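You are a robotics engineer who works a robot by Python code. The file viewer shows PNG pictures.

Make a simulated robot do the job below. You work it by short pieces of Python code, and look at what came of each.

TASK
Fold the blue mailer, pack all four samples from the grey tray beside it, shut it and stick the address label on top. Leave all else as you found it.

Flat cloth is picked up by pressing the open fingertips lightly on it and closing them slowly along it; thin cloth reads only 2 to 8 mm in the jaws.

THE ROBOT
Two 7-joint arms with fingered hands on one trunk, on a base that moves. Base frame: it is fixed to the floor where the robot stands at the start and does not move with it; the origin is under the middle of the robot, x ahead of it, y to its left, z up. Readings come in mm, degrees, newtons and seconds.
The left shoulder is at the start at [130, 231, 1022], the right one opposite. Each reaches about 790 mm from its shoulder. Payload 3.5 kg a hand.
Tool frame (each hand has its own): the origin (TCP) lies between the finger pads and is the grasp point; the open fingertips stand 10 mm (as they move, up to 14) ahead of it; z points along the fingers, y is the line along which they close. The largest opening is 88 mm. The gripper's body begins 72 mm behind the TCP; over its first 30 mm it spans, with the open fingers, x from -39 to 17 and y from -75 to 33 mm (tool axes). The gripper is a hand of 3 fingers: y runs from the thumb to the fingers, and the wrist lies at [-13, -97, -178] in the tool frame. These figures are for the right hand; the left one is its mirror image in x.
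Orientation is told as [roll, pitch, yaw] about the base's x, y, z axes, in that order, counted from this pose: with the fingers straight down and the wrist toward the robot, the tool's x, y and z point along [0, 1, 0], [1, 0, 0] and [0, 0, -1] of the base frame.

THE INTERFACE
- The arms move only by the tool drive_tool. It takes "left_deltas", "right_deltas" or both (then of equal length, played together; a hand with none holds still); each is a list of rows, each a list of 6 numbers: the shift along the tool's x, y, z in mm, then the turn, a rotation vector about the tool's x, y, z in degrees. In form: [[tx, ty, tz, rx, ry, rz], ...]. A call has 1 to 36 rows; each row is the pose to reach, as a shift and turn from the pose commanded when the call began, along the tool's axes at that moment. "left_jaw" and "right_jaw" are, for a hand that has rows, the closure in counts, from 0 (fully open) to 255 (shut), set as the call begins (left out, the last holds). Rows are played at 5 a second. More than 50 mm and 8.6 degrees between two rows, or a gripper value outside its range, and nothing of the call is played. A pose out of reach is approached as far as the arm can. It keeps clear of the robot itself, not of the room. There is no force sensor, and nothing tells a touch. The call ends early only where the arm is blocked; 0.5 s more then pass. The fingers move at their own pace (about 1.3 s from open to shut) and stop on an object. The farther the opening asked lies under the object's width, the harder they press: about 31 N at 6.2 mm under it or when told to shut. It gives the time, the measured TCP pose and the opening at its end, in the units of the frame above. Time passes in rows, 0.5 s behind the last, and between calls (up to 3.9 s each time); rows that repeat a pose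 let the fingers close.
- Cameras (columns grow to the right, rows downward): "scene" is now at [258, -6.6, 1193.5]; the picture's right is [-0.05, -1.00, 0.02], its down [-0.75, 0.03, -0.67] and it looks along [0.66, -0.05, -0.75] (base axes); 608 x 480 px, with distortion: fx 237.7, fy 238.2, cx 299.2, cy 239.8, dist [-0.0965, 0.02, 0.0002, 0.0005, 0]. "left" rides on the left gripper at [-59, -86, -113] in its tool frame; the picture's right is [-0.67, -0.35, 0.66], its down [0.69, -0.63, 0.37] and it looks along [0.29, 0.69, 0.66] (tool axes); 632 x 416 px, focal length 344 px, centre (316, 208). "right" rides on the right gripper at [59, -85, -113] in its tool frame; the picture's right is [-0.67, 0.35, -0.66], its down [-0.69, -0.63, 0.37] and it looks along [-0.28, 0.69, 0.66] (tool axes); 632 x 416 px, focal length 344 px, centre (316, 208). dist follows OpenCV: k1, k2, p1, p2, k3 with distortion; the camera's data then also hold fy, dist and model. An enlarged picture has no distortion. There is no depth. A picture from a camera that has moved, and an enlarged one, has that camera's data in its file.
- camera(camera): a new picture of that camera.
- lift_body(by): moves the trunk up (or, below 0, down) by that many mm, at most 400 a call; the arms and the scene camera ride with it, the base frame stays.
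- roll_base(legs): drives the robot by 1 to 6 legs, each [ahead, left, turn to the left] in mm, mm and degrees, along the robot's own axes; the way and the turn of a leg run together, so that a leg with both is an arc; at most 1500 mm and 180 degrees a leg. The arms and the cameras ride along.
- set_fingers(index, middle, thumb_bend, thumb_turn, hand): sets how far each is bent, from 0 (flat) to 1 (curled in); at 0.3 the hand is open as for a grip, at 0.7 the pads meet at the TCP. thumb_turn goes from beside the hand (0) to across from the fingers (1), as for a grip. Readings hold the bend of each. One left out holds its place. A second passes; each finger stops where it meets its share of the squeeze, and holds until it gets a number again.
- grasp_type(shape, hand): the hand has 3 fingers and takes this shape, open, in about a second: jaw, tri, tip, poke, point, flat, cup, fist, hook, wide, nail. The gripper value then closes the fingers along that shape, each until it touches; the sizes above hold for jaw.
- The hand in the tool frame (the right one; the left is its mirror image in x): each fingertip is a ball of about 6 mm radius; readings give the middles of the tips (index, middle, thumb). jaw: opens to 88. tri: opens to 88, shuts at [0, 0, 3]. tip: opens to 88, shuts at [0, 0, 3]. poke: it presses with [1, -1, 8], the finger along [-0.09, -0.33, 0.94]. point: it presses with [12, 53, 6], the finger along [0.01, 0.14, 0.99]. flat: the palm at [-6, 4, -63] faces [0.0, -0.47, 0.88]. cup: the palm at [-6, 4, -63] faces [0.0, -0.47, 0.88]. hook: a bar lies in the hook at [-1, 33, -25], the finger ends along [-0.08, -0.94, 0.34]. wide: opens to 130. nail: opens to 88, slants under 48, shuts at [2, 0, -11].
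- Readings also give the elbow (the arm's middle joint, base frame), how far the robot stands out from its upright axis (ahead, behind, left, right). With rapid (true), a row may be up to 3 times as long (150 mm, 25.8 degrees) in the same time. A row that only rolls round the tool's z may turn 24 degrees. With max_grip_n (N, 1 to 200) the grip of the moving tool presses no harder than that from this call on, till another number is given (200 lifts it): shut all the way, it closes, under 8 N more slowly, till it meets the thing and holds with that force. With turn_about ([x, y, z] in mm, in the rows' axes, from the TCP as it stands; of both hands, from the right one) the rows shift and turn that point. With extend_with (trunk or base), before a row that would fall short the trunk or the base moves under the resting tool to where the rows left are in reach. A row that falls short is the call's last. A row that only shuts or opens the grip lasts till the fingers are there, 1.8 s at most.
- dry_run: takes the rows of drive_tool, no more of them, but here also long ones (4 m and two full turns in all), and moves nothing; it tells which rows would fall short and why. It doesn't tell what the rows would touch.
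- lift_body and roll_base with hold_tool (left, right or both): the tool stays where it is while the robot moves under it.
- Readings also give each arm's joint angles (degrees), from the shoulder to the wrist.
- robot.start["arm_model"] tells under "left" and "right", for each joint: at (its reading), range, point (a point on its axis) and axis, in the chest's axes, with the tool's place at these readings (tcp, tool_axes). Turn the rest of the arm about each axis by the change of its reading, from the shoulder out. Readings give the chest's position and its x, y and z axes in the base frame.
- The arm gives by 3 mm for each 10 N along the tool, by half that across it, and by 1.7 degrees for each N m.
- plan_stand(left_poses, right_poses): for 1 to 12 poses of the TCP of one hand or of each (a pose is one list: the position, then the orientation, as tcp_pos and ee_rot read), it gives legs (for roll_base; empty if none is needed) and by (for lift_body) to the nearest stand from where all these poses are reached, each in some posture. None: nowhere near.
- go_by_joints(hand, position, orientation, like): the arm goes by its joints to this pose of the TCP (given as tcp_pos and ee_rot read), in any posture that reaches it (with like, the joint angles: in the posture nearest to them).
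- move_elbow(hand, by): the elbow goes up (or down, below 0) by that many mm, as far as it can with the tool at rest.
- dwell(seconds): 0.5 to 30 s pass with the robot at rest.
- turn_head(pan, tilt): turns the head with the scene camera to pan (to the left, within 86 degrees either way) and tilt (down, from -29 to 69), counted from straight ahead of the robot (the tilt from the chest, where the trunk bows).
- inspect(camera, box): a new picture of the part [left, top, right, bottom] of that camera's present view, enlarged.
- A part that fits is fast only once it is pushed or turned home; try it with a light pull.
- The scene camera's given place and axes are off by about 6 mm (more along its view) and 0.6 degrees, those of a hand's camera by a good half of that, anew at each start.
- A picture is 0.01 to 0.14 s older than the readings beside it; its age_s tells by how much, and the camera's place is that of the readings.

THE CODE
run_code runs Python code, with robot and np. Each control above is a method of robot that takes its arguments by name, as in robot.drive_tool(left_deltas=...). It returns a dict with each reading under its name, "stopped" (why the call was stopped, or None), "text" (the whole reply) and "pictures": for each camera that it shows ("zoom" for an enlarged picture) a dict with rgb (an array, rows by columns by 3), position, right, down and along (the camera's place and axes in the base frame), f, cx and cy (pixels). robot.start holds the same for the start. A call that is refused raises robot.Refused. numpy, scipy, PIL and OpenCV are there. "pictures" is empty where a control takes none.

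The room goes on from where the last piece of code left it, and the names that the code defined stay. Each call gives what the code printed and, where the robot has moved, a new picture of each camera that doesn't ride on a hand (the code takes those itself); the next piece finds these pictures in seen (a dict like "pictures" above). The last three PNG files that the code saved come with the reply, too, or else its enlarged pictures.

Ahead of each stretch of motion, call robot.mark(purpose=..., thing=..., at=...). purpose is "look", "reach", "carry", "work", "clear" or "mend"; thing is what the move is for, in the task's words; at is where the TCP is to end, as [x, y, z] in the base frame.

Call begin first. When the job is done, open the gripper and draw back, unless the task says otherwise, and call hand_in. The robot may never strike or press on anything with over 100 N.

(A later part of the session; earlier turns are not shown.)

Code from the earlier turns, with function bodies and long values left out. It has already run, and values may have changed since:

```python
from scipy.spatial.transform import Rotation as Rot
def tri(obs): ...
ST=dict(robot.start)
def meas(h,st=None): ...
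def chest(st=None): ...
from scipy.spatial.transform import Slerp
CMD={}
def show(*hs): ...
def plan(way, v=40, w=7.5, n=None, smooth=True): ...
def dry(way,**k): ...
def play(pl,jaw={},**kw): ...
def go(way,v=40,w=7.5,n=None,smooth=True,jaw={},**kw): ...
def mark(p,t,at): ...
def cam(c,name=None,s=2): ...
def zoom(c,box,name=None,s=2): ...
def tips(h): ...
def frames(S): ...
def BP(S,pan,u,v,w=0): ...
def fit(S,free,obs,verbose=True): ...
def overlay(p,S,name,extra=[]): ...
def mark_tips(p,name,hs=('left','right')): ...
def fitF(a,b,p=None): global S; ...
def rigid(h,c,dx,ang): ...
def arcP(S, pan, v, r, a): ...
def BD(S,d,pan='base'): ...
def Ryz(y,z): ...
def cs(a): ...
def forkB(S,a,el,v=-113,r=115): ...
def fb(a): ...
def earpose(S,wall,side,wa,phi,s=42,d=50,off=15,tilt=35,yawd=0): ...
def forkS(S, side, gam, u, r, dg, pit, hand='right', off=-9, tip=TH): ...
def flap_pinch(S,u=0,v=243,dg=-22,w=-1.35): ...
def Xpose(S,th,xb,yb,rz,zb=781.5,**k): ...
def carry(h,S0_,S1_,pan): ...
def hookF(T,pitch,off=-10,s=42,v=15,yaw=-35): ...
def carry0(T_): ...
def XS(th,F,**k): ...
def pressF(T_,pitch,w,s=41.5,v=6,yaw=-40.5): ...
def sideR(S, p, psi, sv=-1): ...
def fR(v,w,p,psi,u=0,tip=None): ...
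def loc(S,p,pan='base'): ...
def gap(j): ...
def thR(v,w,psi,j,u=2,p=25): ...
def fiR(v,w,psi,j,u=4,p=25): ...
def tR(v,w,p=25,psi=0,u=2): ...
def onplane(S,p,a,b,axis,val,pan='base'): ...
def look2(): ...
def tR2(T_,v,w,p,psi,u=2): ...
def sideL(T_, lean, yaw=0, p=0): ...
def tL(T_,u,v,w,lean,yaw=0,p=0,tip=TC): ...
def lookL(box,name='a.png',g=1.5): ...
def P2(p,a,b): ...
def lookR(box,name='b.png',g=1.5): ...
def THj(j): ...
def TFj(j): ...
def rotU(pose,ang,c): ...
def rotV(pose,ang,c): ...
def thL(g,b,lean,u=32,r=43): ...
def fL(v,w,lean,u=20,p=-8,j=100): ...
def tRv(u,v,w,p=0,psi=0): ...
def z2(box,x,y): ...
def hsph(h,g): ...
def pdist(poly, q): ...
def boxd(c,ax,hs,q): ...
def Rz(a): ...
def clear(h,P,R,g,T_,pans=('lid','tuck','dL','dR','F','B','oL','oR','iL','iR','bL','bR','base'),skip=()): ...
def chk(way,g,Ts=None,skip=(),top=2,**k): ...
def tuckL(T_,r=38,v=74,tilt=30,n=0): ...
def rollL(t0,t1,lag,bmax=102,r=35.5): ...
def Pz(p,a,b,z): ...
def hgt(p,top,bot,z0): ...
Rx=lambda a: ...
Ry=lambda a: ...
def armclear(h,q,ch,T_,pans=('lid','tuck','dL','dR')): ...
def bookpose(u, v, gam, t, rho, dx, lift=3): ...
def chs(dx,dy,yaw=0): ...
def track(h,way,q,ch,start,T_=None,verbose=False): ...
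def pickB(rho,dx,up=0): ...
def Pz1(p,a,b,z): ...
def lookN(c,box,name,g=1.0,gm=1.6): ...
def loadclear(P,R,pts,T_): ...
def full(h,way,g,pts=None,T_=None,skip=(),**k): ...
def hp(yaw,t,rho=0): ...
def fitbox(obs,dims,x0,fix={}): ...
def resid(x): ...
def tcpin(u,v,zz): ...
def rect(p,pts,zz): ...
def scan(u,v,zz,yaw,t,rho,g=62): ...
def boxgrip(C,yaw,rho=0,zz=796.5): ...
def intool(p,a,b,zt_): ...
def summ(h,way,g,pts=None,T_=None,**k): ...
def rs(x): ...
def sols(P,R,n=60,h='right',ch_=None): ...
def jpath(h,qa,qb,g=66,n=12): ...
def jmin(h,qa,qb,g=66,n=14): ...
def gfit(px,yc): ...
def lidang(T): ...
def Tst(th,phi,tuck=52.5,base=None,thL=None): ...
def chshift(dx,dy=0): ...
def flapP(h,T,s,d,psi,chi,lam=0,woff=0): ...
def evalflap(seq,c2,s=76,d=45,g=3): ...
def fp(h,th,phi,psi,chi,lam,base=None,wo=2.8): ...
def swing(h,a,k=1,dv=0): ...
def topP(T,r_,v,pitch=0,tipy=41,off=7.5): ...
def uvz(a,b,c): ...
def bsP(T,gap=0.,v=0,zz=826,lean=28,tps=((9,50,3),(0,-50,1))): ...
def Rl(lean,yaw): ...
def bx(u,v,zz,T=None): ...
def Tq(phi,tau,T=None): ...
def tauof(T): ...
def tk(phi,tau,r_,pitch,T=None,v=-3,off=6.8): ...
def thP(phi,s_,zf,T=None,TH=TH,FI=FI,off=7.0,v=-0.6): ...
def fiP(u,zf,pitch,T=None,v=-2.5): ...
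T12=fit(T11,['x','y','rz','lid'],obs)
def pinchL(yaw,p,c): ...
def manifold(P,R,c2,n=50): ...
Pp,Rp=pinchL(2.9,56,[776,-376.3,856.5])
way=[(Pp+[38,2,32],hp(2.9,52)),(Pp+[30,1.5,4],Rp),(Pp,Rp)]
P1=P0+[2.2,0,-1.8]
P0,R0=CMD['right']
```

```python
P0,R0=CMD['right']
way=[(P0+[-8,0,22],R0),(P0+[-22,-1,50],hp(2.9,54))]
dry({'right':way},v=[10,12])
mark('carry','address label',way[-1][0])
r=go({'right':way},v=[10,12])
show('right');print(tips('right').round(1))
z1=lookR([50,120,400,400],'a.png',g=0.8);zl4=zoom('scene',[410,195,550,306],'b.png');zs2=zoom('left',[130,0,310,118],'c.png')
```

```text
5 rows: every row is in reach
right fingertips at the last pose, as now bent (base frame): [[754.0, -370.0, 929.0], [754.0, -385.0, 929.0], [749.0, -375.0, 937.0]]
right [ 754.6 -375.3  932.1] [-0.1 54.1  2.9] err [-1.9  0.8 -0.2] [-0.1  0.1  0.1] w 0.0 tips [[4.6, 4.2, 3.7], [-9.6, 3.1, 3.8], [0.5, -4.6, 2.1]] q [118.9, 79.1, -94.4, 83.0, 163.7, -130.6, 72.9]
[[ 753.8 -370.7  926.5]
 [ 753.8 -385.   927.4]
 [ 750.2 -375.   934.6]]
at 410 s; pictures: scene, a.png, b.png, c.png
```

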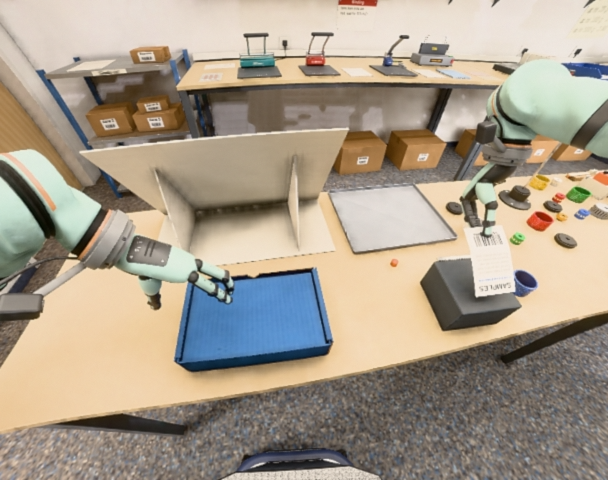

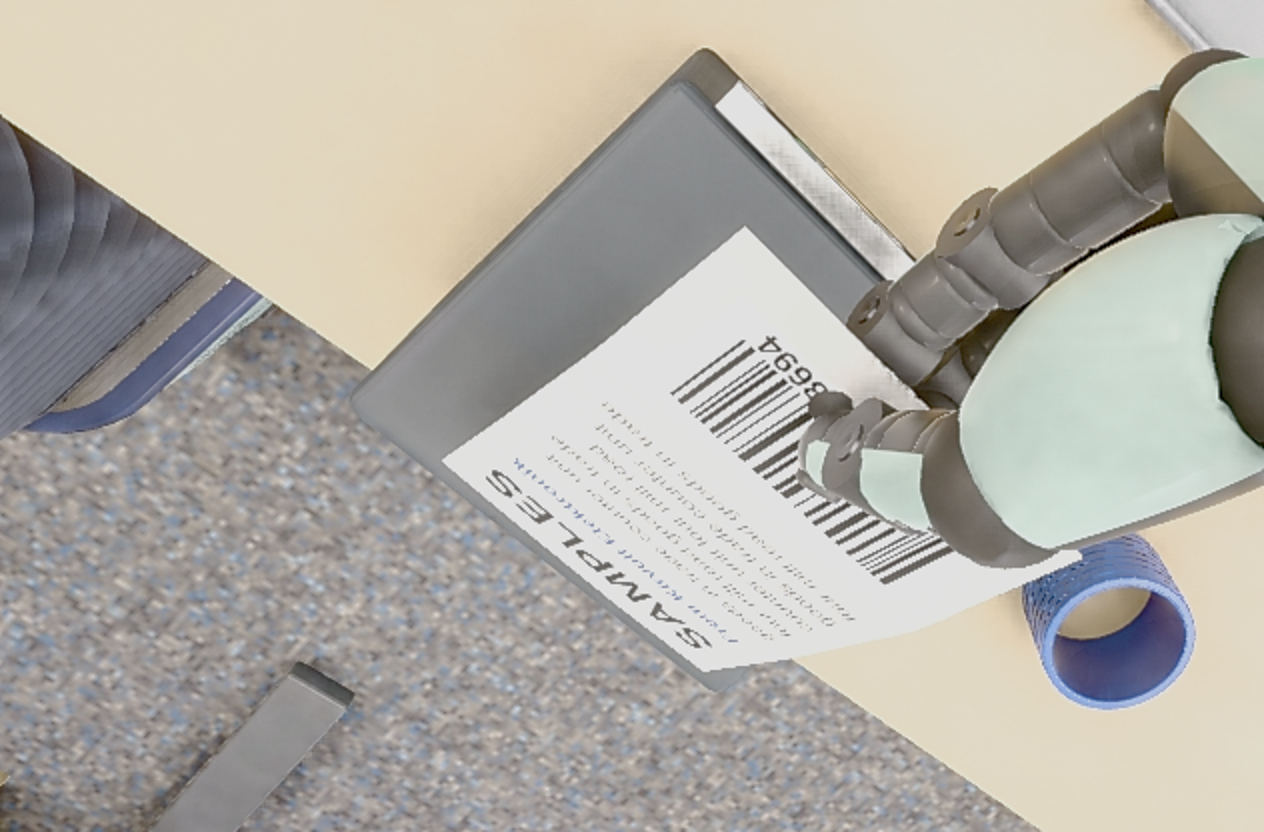

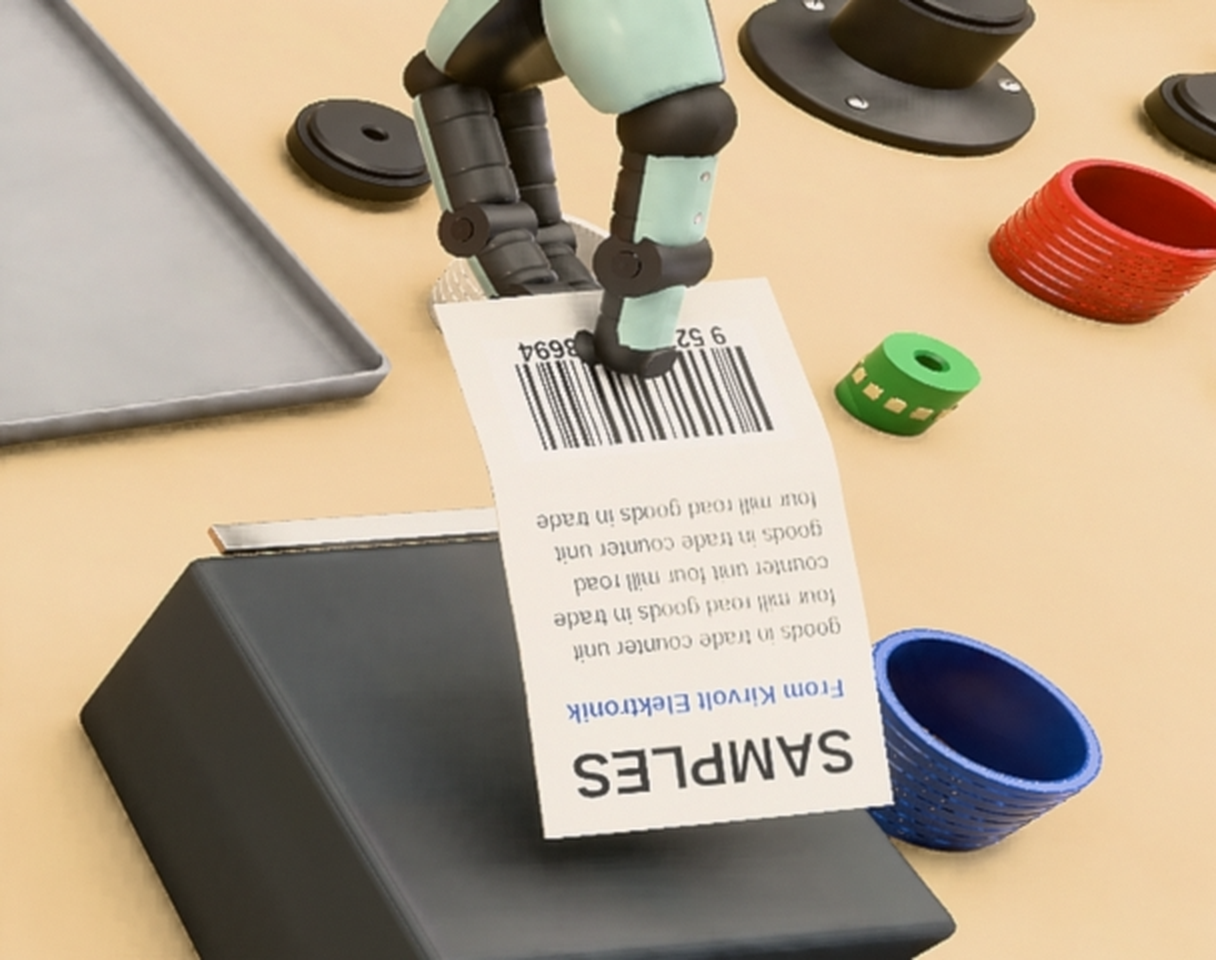

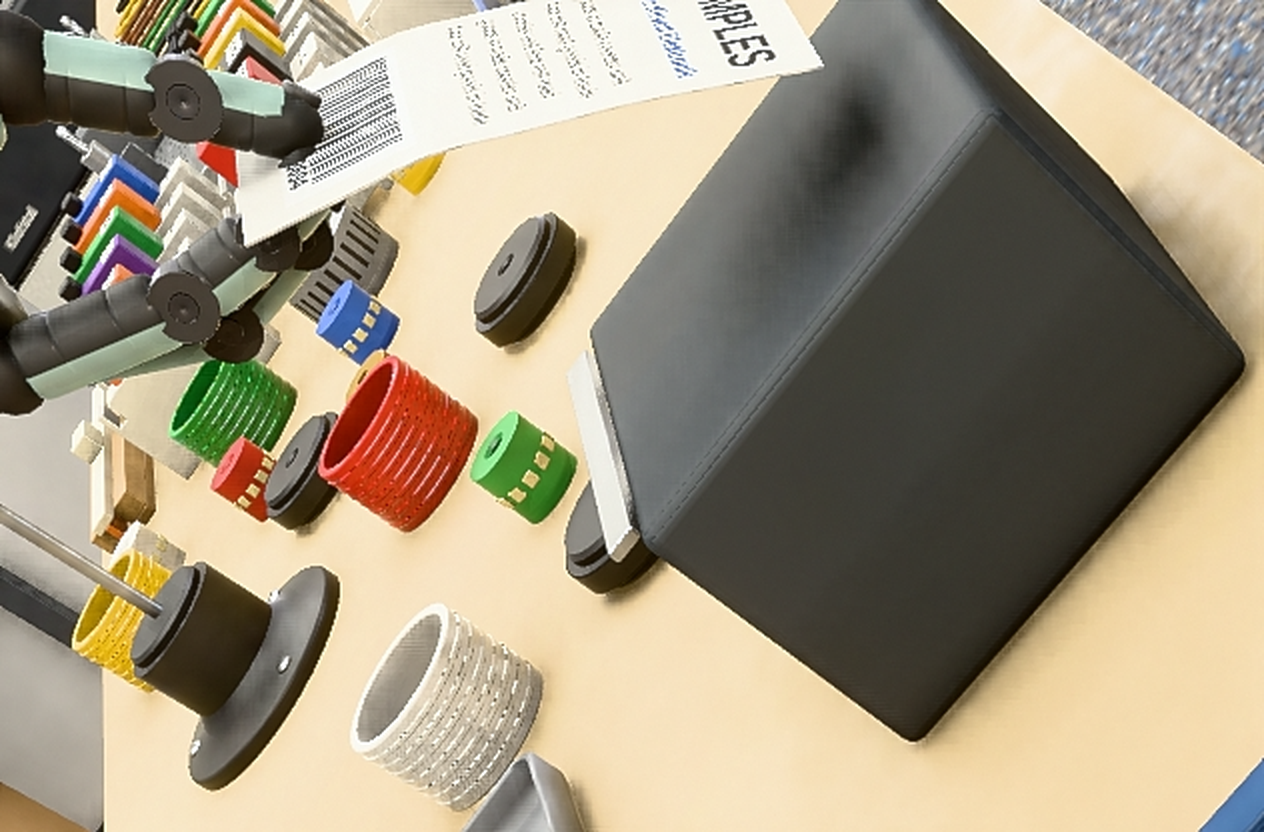

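```python
P,R=meas('right')
cn={}
for k,o in {'gl':[P2(zl4,434,305),P2(z1,745,226),P2(zs2,245,245)],'gr':[P2(zl4,766,277),P2(z1,1082,551)],'fl':[P2(zl4,545,838),P2(z1,443,461),P2(zs2,822,67)],'fr':[P2(zl4,892,803),P2(z1,708,670)]}.items():
    X,e=tri(o);cn[k]=X;print(k,X.round(1),e,(R.T@(X-P)).round(1))
FE=R.T@((cn['fl']+cn['fr'])/2-P);GE=R.T@((cn['gl']+cn['gr'])/2-P);print(FE,GE)
d=cn['fl']-cn['fr'];print('yaw of edge',np.degrees(np.arctan2(-d[0],d[1])),'roll',d[2])
ps=zoom('scene',[160,250,350,400],'a.png')
```

```text
gl [ 763.  -338.3  933.8] [0.2, 0.0, 0.2] [36.5  4.7 -9.4]
gr [ 767.4 -414.4  935.9] [0.5, 0.5] [-39.7   3.3 -10.9]
fl [ 667.9 -345.3  872.9] [0.5, 0.3, 0.5] [ 34.6  -2.  103.6]
fr [ 672.2 -422.2  874.3] [0.0, 0.0] [-42.5  -2.9 102.5]
[ -4.   -2.4 103. ] [ -1.6   4.  -10.1]
yaw of edge 3.193146792023017 roll -1.4044098703831196
at 410 s; pictures: a.png
```

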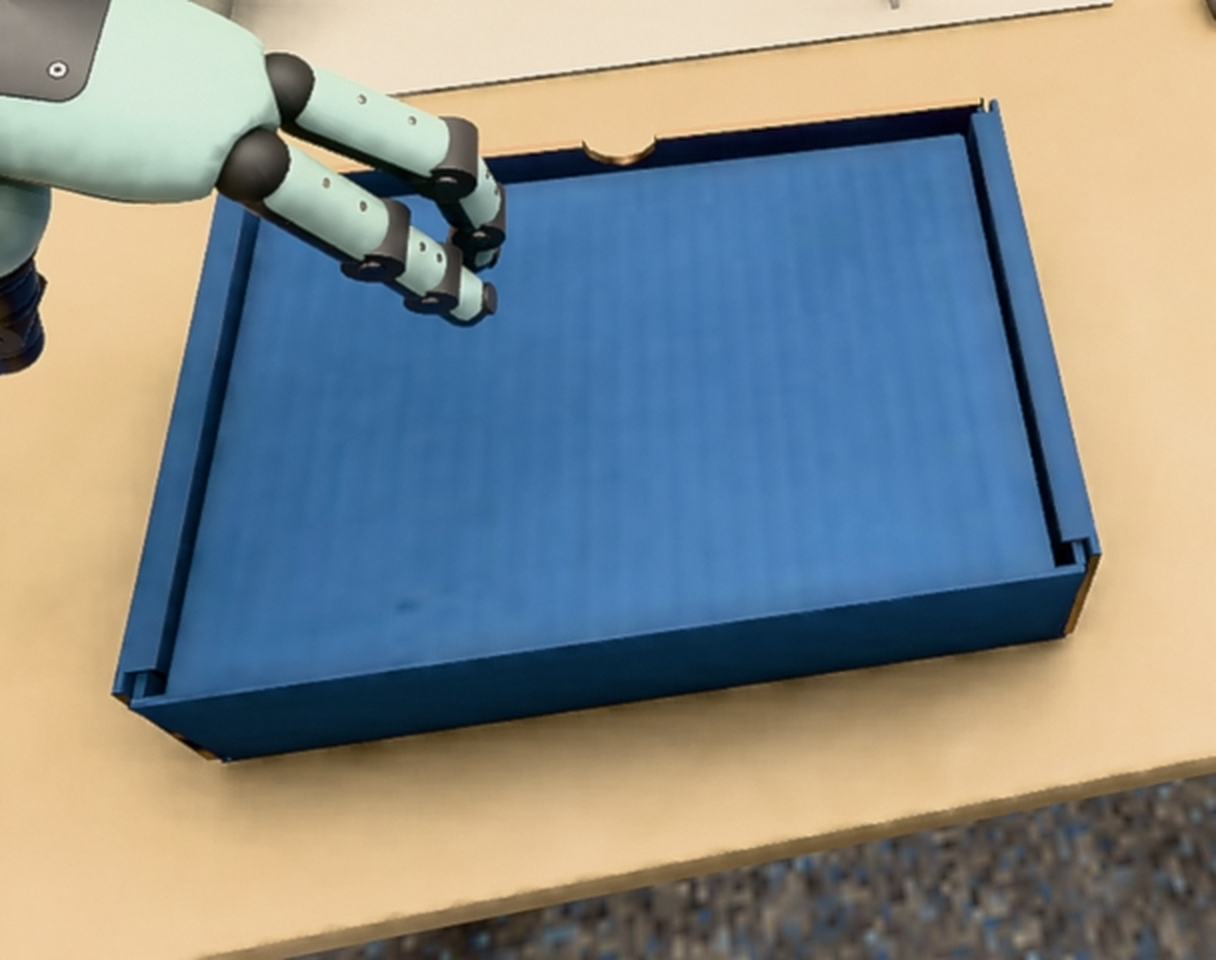

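```python
obs=[(('base',-66,115),ps,218,761),(('base',-66,-115),ps,1069,635),(('oR',-68,-183,-1.5),ps,1101,551),(('oL',-68,183,-1.5),ps,112,694),(('oR',68,-183,-1.5),ps,999,100),(('lid',-266,-103,-1.5),ps,964,134),(('B',-136,111,-1.5),ps,131,708),(('B',-136,-111,-1.5),ps,1086,570)]
T13=fit(T12,['x','y','rz','B','lid'],obs);print(lidang(T13))
LC=BP(T13,'lid',-201,0,-1.5);print(LC);eu=Rz(T13['rz'])@[1,0,0];ev=Rz(T13['rz'])@[0,1,0]
ch=chest()
for p_ in (58,64,70):
    Rq=hp(T13['rz']-90-0.3,p_);Fq=LC+ev*56+[0,0,16];Pq=Fq-Rq@FE
    way=[(np.array([735,-290,942.]),hp(-25,55)),(np.array([695,-140,942.]),hp(-66,p_-3)),(Pq+[0,-18,8],Rq),(Pq,Rq)]
    print(p_,Pq.round(0));summ('right',way,15,T_=T13,v=[28,32,26,12],w=6);dry({'right':way+[(Pq+[0,-8,-30],Rq)]},v=[28,32,26,12,10],w=6)
```

```text
{'x': 676.4, 'y': 13.6, 'z': 779.6, 'rz': 5.7, 'ry': 0.0, 'rx': 0.0, 'F': 89.0, 'B': 86.8, 'FeL': 90.0, 'FeR': 90.0, 'lid': 95.3, 'dR': 88.0, 'BeR': 90.0, 'BeL': 90.0, 'dL': 88.0, 'oR': 90.0, 'bR': 90.0, 'iR': 90.0, 'oL': 90.0, 'iL': 90.0, 'bL': 90.0, 'tuck': 90.0} res [5. 5. 5. 3. 4. 2. 1. 1.]
-2.1118234331772188
[670.7  13.  847.9]
58 [677. -19. 916.]
18 hand (43, 'lid', 'pipM', 17) arm (146, 'stand', 6, 10) ik 12.1 load (0,) q [ 114.   56. -113.   85.  143. -125.   76.] [147.  81. -81. 122. 162. -49. 170.]
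21 rows: right hand would fall short: row 1, 2, 3, 4, 5, 6, 7, 8 (row 1: joint 5 at its end (1 is at the shoulder); short by 15.0 mm and 5.0 degrees; another posture of the arm reaches the last pose; with extend_with the robot looks for a place from which the rows are in reach)
right fingertips at the last pose, as now bent (base frame): [[681.0, -25.0, 883.0], [666.0, -26.0, 883.0], [675.0, -22.0, 891.0]]
64 [678. -24. 907.]
18 hand (29, 'lid', 'pipM', 17) arm (145, 'stand', 6, 10) ik 12.1 load (0,) q [ 107.   60. -108.   85.  136. -125.   76.] [139.  81. -73. 125. 162. -46. 170.]
21 rows: right hand would fall short: row 1, 2, 3, 4, 5, 6, 7, 8, 9, 10, 11 (row 1: joint 5 at its end (1 is at the shoulder); short by 15.0 mm and 5.0 degrees; another posture of the arm reaches the last pose; with extend_with the robot looks for a place from which the rows are in reach)
right fingertips at the last pose, as now bent (base frame): [[681.0, -29.0, 873.0], [666.0, -31.0, 873.0], [676.0, -27.0, 882.0]]
70 [678. -28. 897.]
18 hand (15, 'lid', 'pipM', 17) arm (144, 'stand', 6, 12) ik 12.1 load (0,) q [  97.   65. -101.   85.  129. -125.   76.] [128.  81. -60. 127. 162. -43. 170.]
21 rows: right hand would fall short: row 1, 2, 3, 4, 5, 6, 7, 8, 9, 10, 11, 12, 13, 14, 15 (row 1: joint 5 at its end (1 is at the shoulder); short by 16.0 mm and 5.0 degrees; another posture of the arm reaches the last pose; with extend_with the robot looks for a place from which the rows are in reach)
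right fingertips at the last pose, as now bent (base frame): [[682.0, -33.0, 863.0], [667.0, -34.0, 863.0], [676.0, -31.0, 872.0]]
at 410 s; pictures: scene
```

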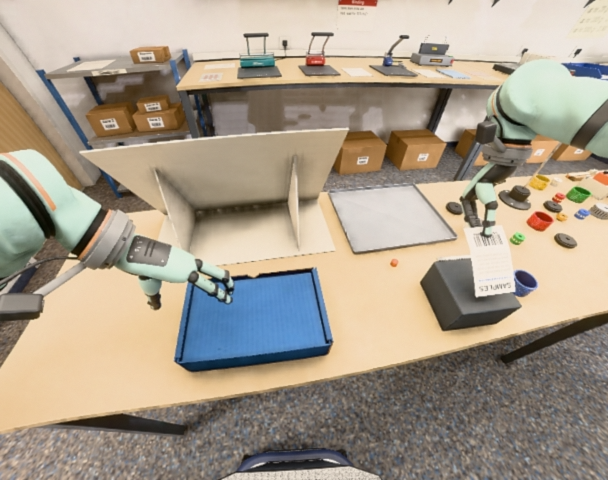

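```python
for p_,pm in ((58,48),(60,45),(62,42)):
    Rq=hp(T13['rz']-90-0.3,p_);Fq=LC+ev*56+[0,0,16];Pq=Fq-Rq@FE
    way=[(np.array([738,-350,946.]),hp(-12,pm)),(np.array([702,-225,950.]),hp(-48,pm)),(np.array([682,-90,938.]),hp(-76,(pm+p_)/2+2)),(Pq,Rq)]
    vv=[18,30,30,20]
    print(p_,Pq.round(0));summ('right',way,15,T_=T13,v=vv,w=6);dry({'right':way+[(Pq+[0,-8,-28],Rq)]},v=vv+[10],w=6)
    Ps,Rs=plan({'right':way},v=vv,w=6)['right'];print((Ps+Rs@FE)[:,2].round(0))
```

```text
58 [677. -19. 916.]
18 hand (43, 'lid', 'pipM', 17) arm (155, 'stand', 6, 12) ik 0.8 load (0,) q [ 124.   56. -113.   85.  143. -125.   74.] [ 147.   86. -100.  121.  162.  -49.  170.]
21 rows: every row is in reach
right fingertips at the last pose, as now bent (base frame): [[681.0, -25.0, 885.0], [666.0, -26.0, 885.0], [675.0, -22.0, 893.0]]
[877. 879. 879. 880. 881. 882. 882. 883. 883. 884. 884. 884. 882. 881.
 878. 874. 869. 864.]
60 [678. -21. 913.]
18 hand (38, 'lid', 'pipM', 17) arm (156, 'stand', 6, 12) ik 0.0 load (0,) q [ 120.   57. -112.   85.  140. -127.   76.] [144.  87. -93. 122. 161. -48. 170.]
21 rows: every row is in reach
right fingertips at the last pose, as now bent (base frame): [[681.0, -27.0, 882.0], [666.0, -28.0, 882.0], [676.0, -23.0, 890.0]]
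[875. 876. 875. 876. 877. 878. 878. 879. 879. 880. 881. 881. 881. 880.
 878. 875. 870. 864.]
62 [678. -23. 910.]
18 hand (33, 'lid', 'pipM', 17) arm (156, 'stand', 6, 16) ik 0.0 load (0,) q [ 119.   59. -110.   86.  138. -127.   76.] [141.  88. -92. 123. 160. -47. 170.]
21 rows: every row is in reach
right fingertips at the last pose, as now bent (base frame): [[681.0, -28.0, 879.0], [666.0, -30.0, 878.0], [676.0, -25.0, 887.0]]
[874. 873. 872. 872. 873. 874. 874. 875. 875. 877. 878. 879. 880. 879.
 878. 875. 870. 864.]
at 410 s; pictures: scene
```

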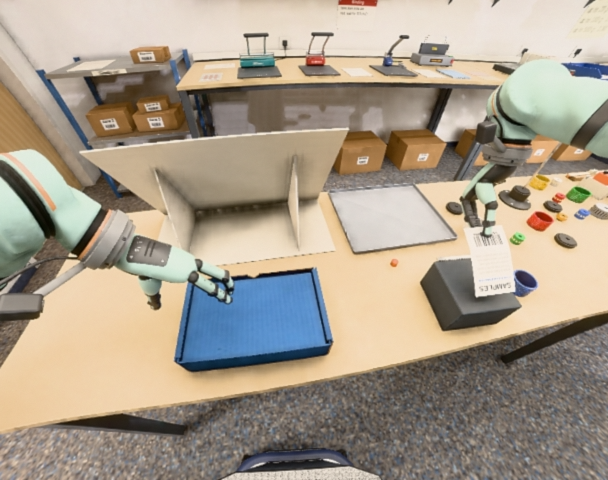

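```python
p_,pm=60,45
Rq=hp(T13['rz']-90-0.3,p_);Fq=LC+ev*56+[0,0,17];Pq=Fq-Rq@FE
way=[(np.array([738,-350,948.]),hp(-12,pm)),(np.array([702,-225,952.]),hp(-48,pm)),(np.array([682,-90,940.]),hp(-76,(pm+p_)/2+2)),(Pq,Rq)]
PL,RL=CMD['left'];RLp=hp(T13['rz']-90,-15);PLh=LC+ev*80+[0,0,52]
Lw=[(PL+(PLh-PL)*s_,Slerp([0,1],Rot.from_matrix([RL,RLp]))(s_).as_matrix()) for s_ in (0.15,0.55,0.9,1)]
dry({'right':way,'left':Lw},v=vv,w=6)
mark('carry','address label',Pq+[0,-8,-28])
r=go({'right':way,'left':Lw},v=vv,w=6,jaw={'left':235})
print('reach' in r['text'] and r['text'][-600:]);show()
pr=cam('right','a.png');ps=zoom('scene',[160,230,370,396],'b.png');pl=cam('left','c.png')
```

```text
18 rows: every row is in reach
left fingertips at the last pose, as now bent (base frame): [[661.0, 44.0, 910.0], [676.0, 45.0, 908.0], [656.0, 141.0, 885.0]]
right fingertips at the last pose, as now bent (base frame): [[681.0, -19.0, 911.0], [666.0, -20.0, 911.0], [676.0, -15.0, 919.0]]
False
left [660.2  93.5 899.4] [  0.4 -14.9 -84.2] err [-2.6  0.9 -0.5] [ 0.1 -0.4  0.2] w 5.5 tips [[-4.6, 8.6, 4.2], [9.2, 10.2, 2.6], [0.5, -10.1, 3.0]] q [48.4, 57.7, -2.9, 132.4, 130.4, -94.2, 11.7]
right [677.1 -19.8 918.2] [  0.3  60.  -84.3] err [-0.4  1.2  3.9] [ 0.  -0.1  0.1] w 0.0 tips [[5.1, 3.4, 1.5], [-9.6, 3.1, 3.8], [0.5, -4.6, 2.1]] q [143.9, 58.1, -108.6, 122.7, 139.8, -50.3, 173.3]
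at 415 s; pictures: scene, a.png, b.png, c.png
```

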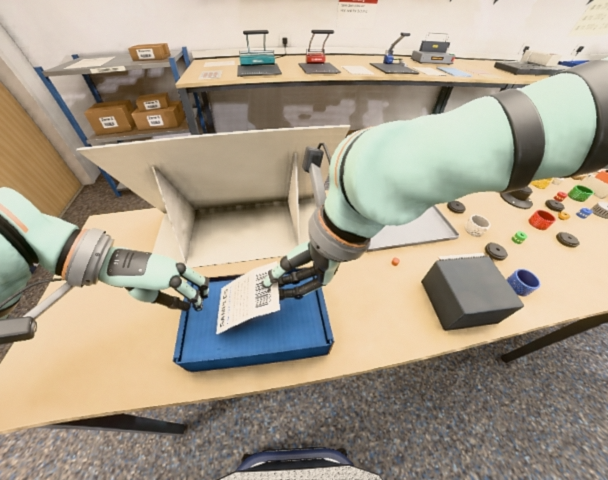

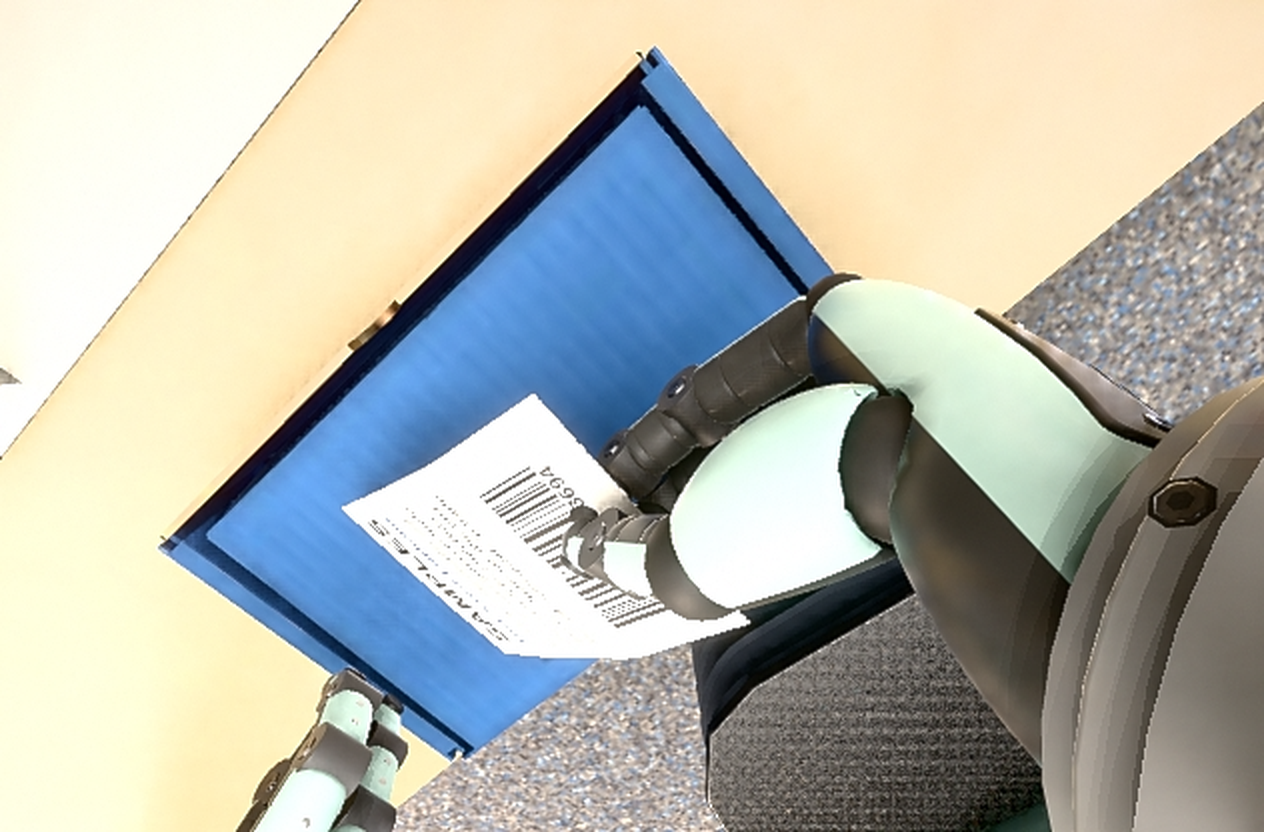

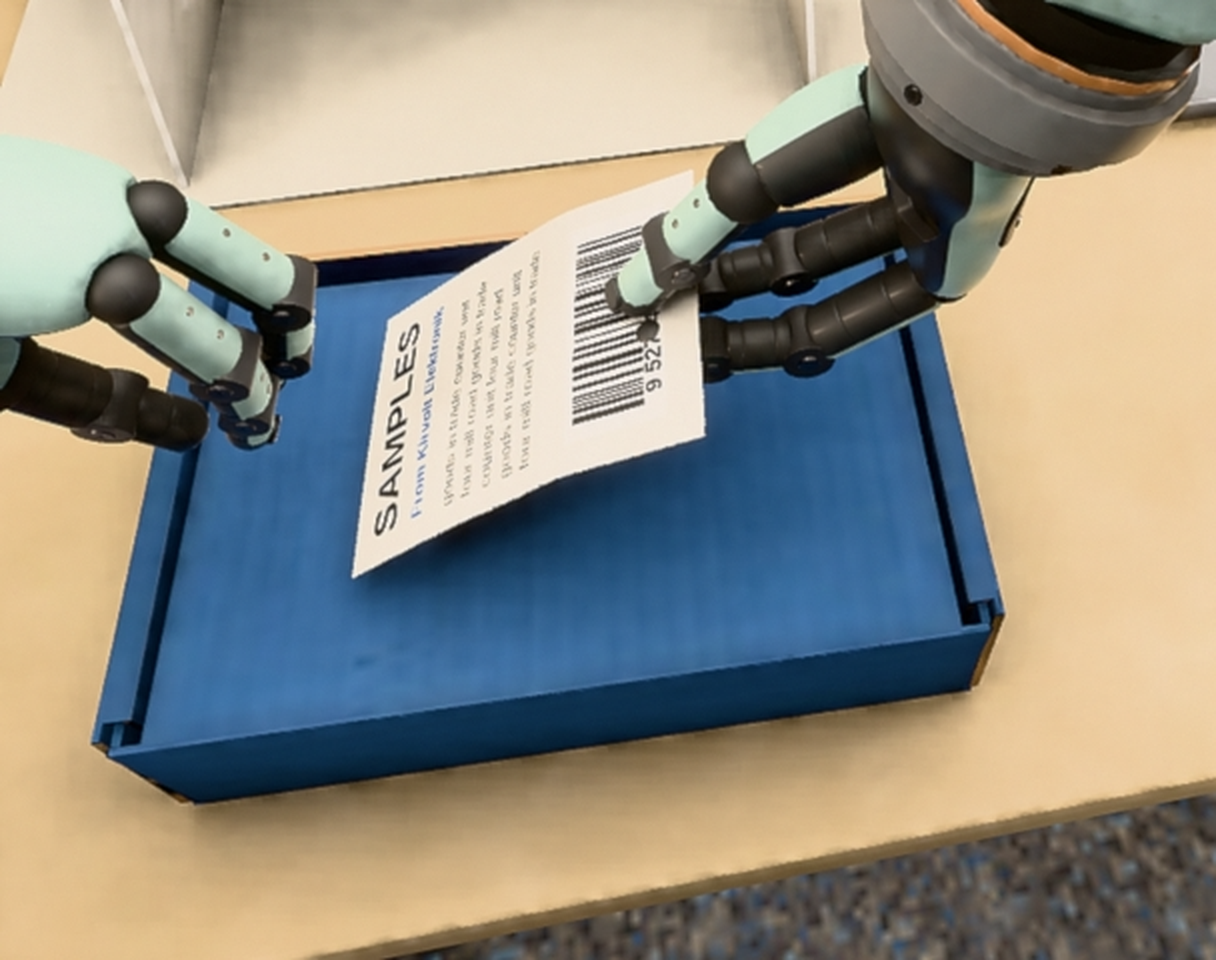

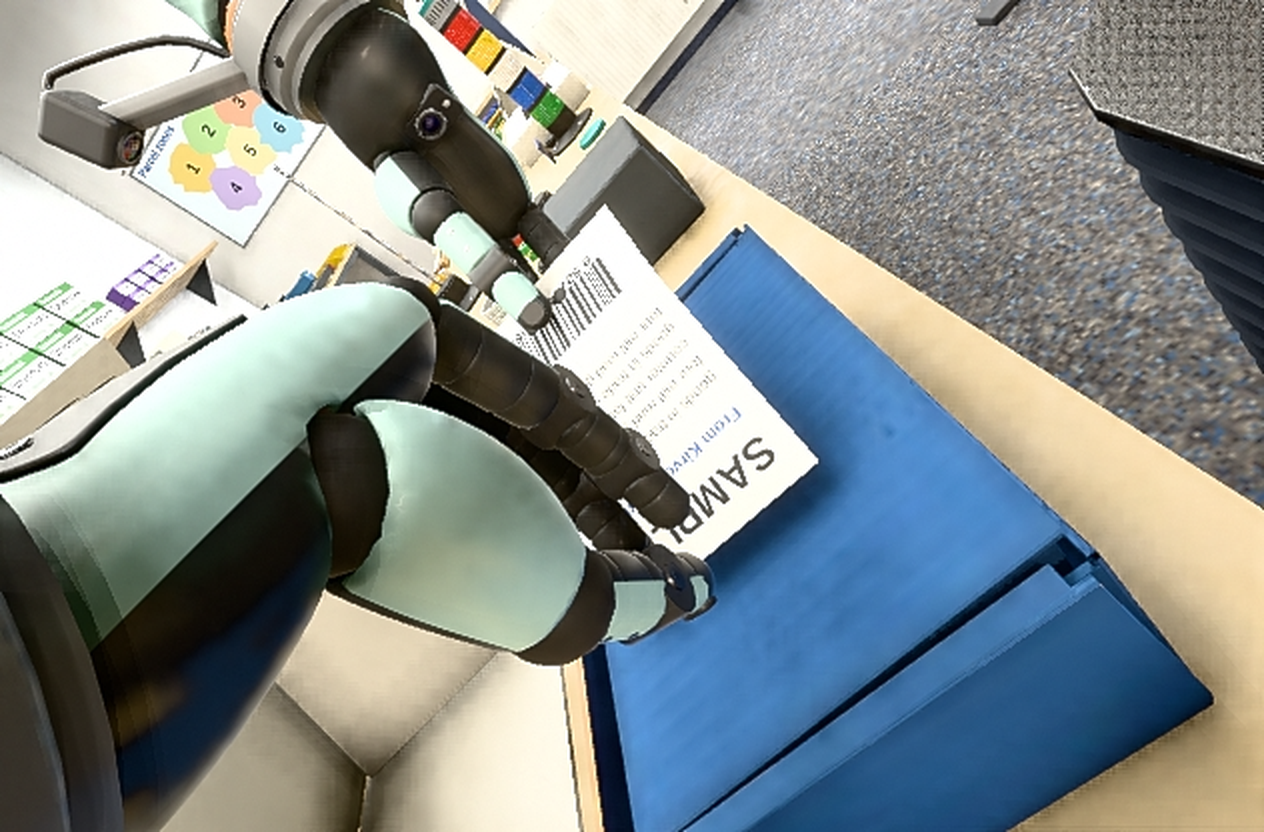

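```python
cn={}
for k,o in {'g_far':[P2(ps,692,169),P2(pr,533,393)],'g_near':[P2(ps,706,435),P2(pr,750,622),P2(pl,605,204)],'f_far':[P2(ps,387,319),P2(pr,342,509)],'f_near':[P2(ps,352,577),P2(pr,505,655),P2(pl,819,462)]}.items():
    X,e=tri(o);cn[k]=X;l=loc(T13,X,'lid');print(k,X.round(1),e,'lid s,v,h',round(-136-l[0],1),l[1],round(-l[2]-1.5,1))
overlay(pr,T13,'a.png')
print([loc(T13,t,'lid') for t in tips('right')])
```

```text
g_far [715.8 -26.8 917.2] [0.7, 0.7] lid s,v,h 103.7 -44.5 71.5
g_near [637.4 -32.2 921.1] [1.1, 1.8, 1.8] lid s,v,h 24.4 -42.1 72.5
f_far [709.4  68.1 854.8] [0.2, 0.2] lid s,v,h 109.2 51.5 8.6
f_near [631.5  62.  858.7] [0.6, 1.6, 1.7] lid s,v,h 30.1 53.1 9.6
[array([-206.9,  -34. ,  -69.1]), array([-192.1,  -31.8,  -67.6]), array([-202. ,  -29.4,  -75.6])]
at 415 s; pictures: a.png
```

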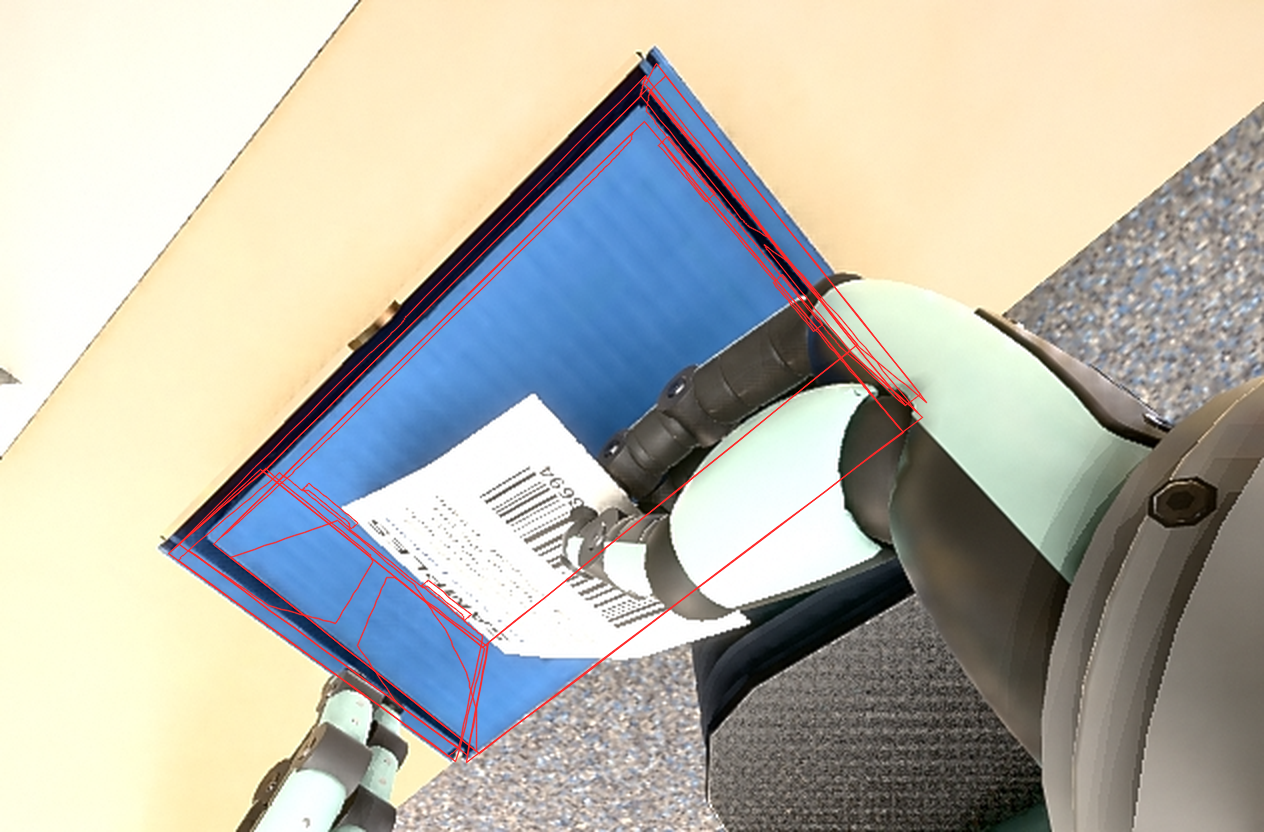

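```python
P0,R0=CMD['right'];Q=Rz(1.3);R1=Q@R0
Rw=[(P0+uvz(0,3,-8),R1),(P0+uvz(0,0,-20),R1),(P0+uvz(0,-6,-36),R1)]
dry({'right':Rw},v=7)
mark('carry','address label',Rw[-1][0])
PL,RL=CMD['left'];eL=meas('left')[0]-PL
def lidpt(s_,v,h): return BP(T13,'lid',-136-s_,v,-1.5)+[0,0,h]
tT=np.array(ST['left_fingertips'][2])
Lw=[(PL+(lidpt(67,46,24)-RL@tT-eL-PL)*s_,RL) for s_ in (0.15,0.5,1)]
r=go({'right':Rw,'left':Lw},v=[9,12,16],n=6)
print('reach' in r['text'] and r['text'][-600:]);show()
pr=cam('right','a.png');ps=zoom('scene',[160,230,370,396],'b.png');pl=cam('left','c.png')
```

```text
6 rows: every row is in reach
right fingertips at the last pose, as now bent (base frame): [[682.0, -25.0, 875.0], [667.0, -26.0, 875.0], [676.0, -21.0, 883.0]]
False
left [668.6  48.4 879.2] [  0.3 -14.8 -84.2] err [-2.5 -0.2  1.4] [ 0.2 -0.3  0.2] w 5.5 tips [[-4.6, 8.6, 4.2], [9.2, 10.2, 2.6], [0.5, -10.1, 3.0]] q [53.0, 50.8, -11.6, 132.2, 120.4, -93.4, 15.6]
right [676.1 -25.3 878.5] [  0.3  60.1 -83.4] err [-2.   1.6  0.2] [ 0.1 -0.1 -0.3] w 0.0 tips [[4.7, 4.2, 2.7], [-9.7, 3.8, 3.1], [0.5, -4.6, 2.1]] q [144.0, 55.9, -115.6, 124.7, 135.1, -41.6, 169.0]
at 416 s; pictures: scene, a.png, b.png, c.png
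```

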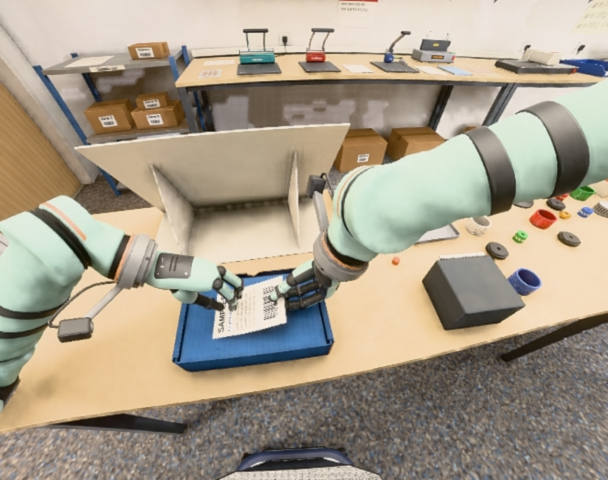

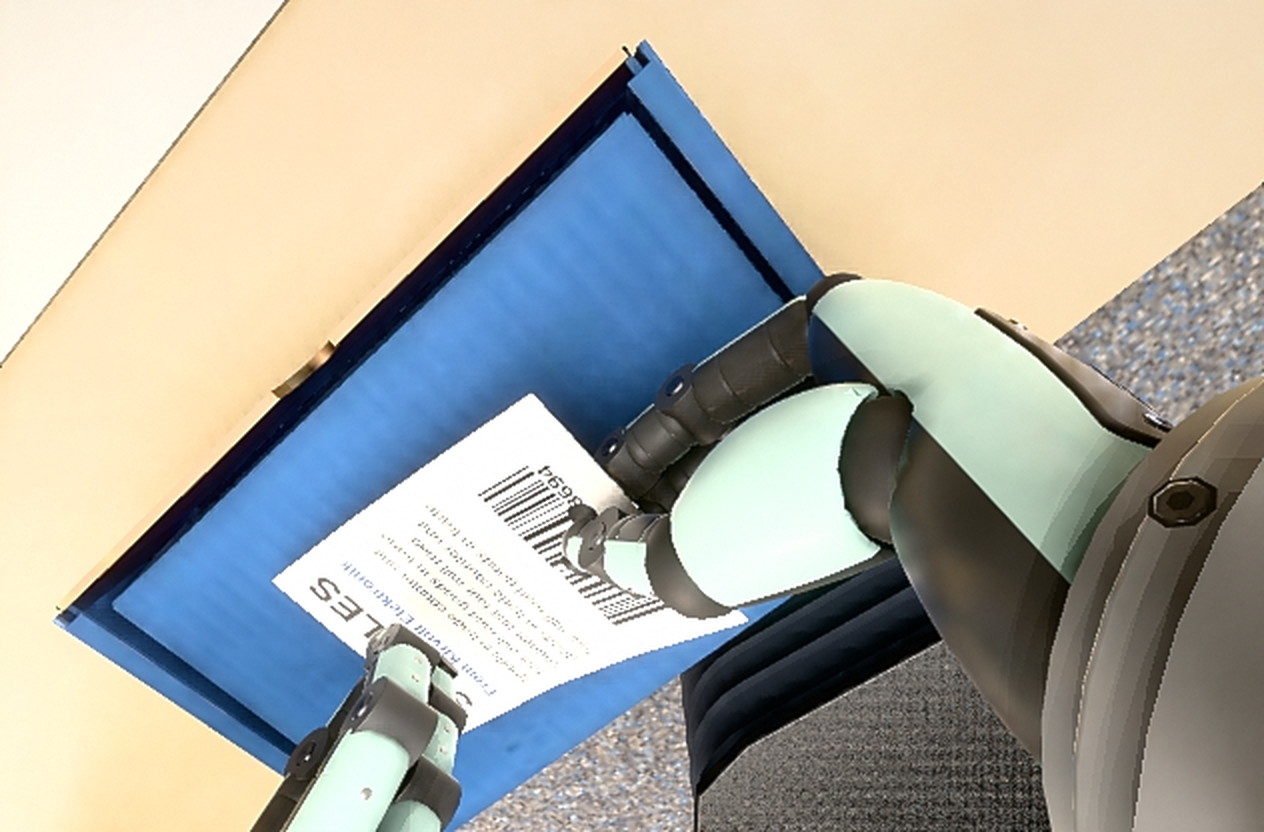

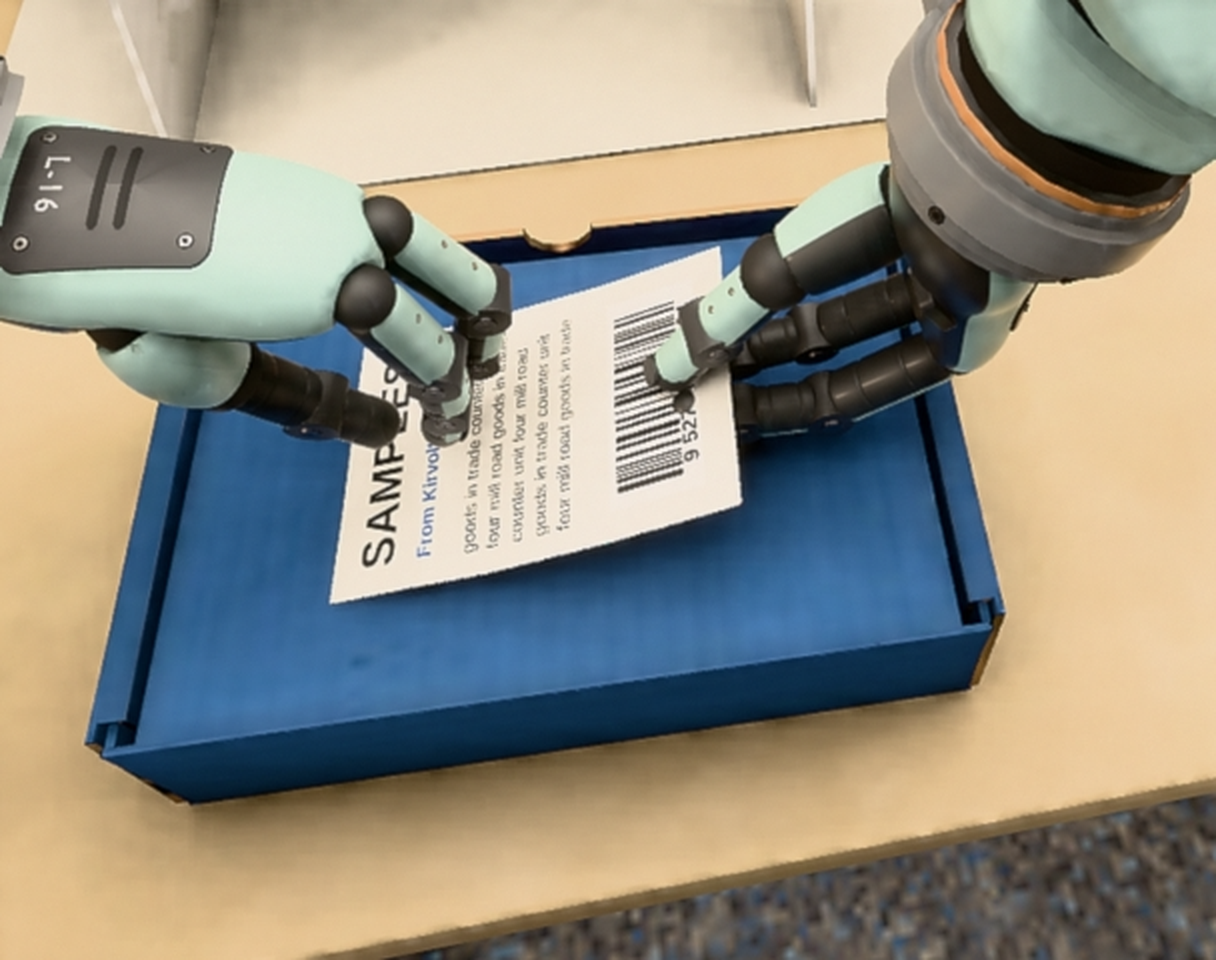

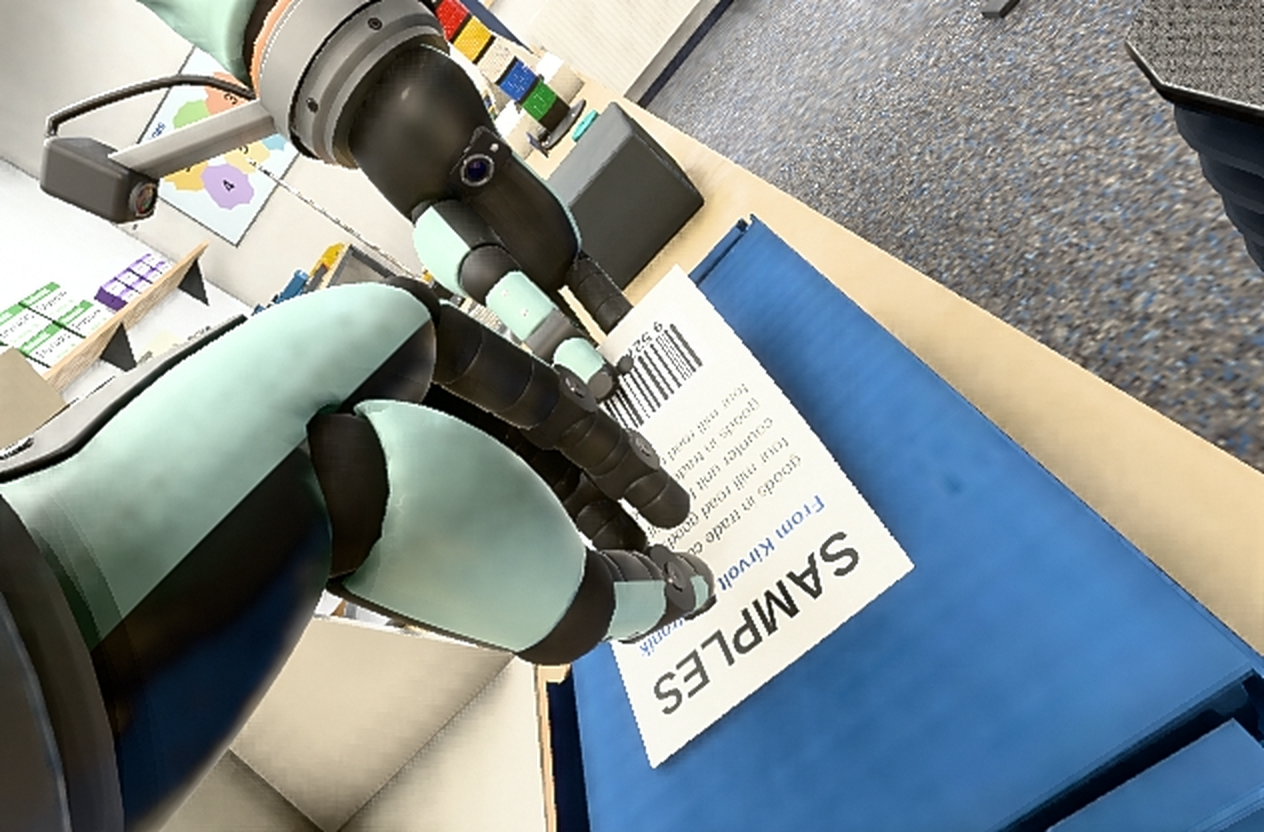

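```python
for p_,a,b in [(ps,330,603),(pl,914,567),(pl,653,769),(pr,272,581)]:
    l=onplane(T13,p_,a,b,2,-2.0,'lid');print('s',round(-136-l[0],1),'v',l[1])
PL,RL=CMD['left'];eL=meas('left')[0]-PL
Pp_=lidpt(67,46,4.0)-RL@tT-eL
mark('work','address label',Pp_)
r=go({'left':[(Pp_+[0,0,8],RL),(Pp_,RL)]},v=[8,4])
show('left');print([(loc(T13,t,'lid')) for t in tips('left')])
ps=zoom('scene',[160,230,370,396],'b.png');pr=cam('right','a.png')
```

```text
s 27.8 v 60.1
s 27.3 v 60.1
s 104.4 v 57.3
s 106.7 v 57.3
STOPPED stopped in row 4 (left hand): the arm was blocked; the commanded pose is now the measured one
clock: 418.3
left_tcp_pos: [669.0, 51.3, 865.8]
left_ee_rot: [0.4, -14.9, -84.2]
left_grip_width: 5.5
left_shape: jaw
left_bend: [0.67, 0.67, 0.68, 1.0]
left_fingertips: [[-4.6, 8.6, 4.2], [9.2, 10.2, 2.6], [0.5, -10.1, 3.0]]
left_joint angles: [51.4, 53.2, -13.6, 132.4, 118.4, -88.8, 11.9]
left_elbow: [542.0, 400.5, 855.8]
right_tcp_pos: [676.6, -25.1, 881.1]
right_ee_rot: [0.3, 60.1, -83.4]
right_grip_width: 0.0
right_shape: wide
right_bend: [0.71, 0.71, 0.71, 1.0]
right_fingertips: [[4.7, 4.2, 2.7], [-9.7, 3.8, 3.1], [0.5, -4.6, 2.1]]
right_joint angles: [144.3, 56.1, -115.4, 124.8, 135.4, -41.9, 169.1]
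right_elbow: [605.4, -371.8, 1196.4]
left joints allow a turn about the tool's z of: [70.0, -30.0]
trunk travel left (down, up): [-98.0, 356.0]
robot x, y, heading: [249.2, -43.8, 0.5]
stands out: [509.0, 258.0, 516.0, 403.0]
chest position: [323.5, -44.4, 1005.9]
chest axes: [[0.9439, 0.0065, -0.3302], [-0.0069, 1.0, -0.0002], [0.3302, 0.0024, 0.9439]]
head pan, tilt: [-3.3, 29.2]
stopped in row 4 (left hand): the arm was blocked; the commanded pose is now the measured one
left [669.   51.3 865.8] [  0.4 -14.9 -84.2] err [-2.   1.6  9.9] [ 0.1 -0.4  0.2] w 5.5 tips [[-4.6, 8.6, 4.2], [9.2, 10.2, 2.6], [0.5, -10.1, 3.0]] q [51.4, 53.2, -13.6, 132.4, 118.4, -88.8, 11.9]
[array([-198. ,   29.2,  -17.6]), array([-211.8,   28.1,  -20.2]), array([-203.2,   47.8,  -14.1])]
at 418 s; pictures: scene, b.png, a.png
```

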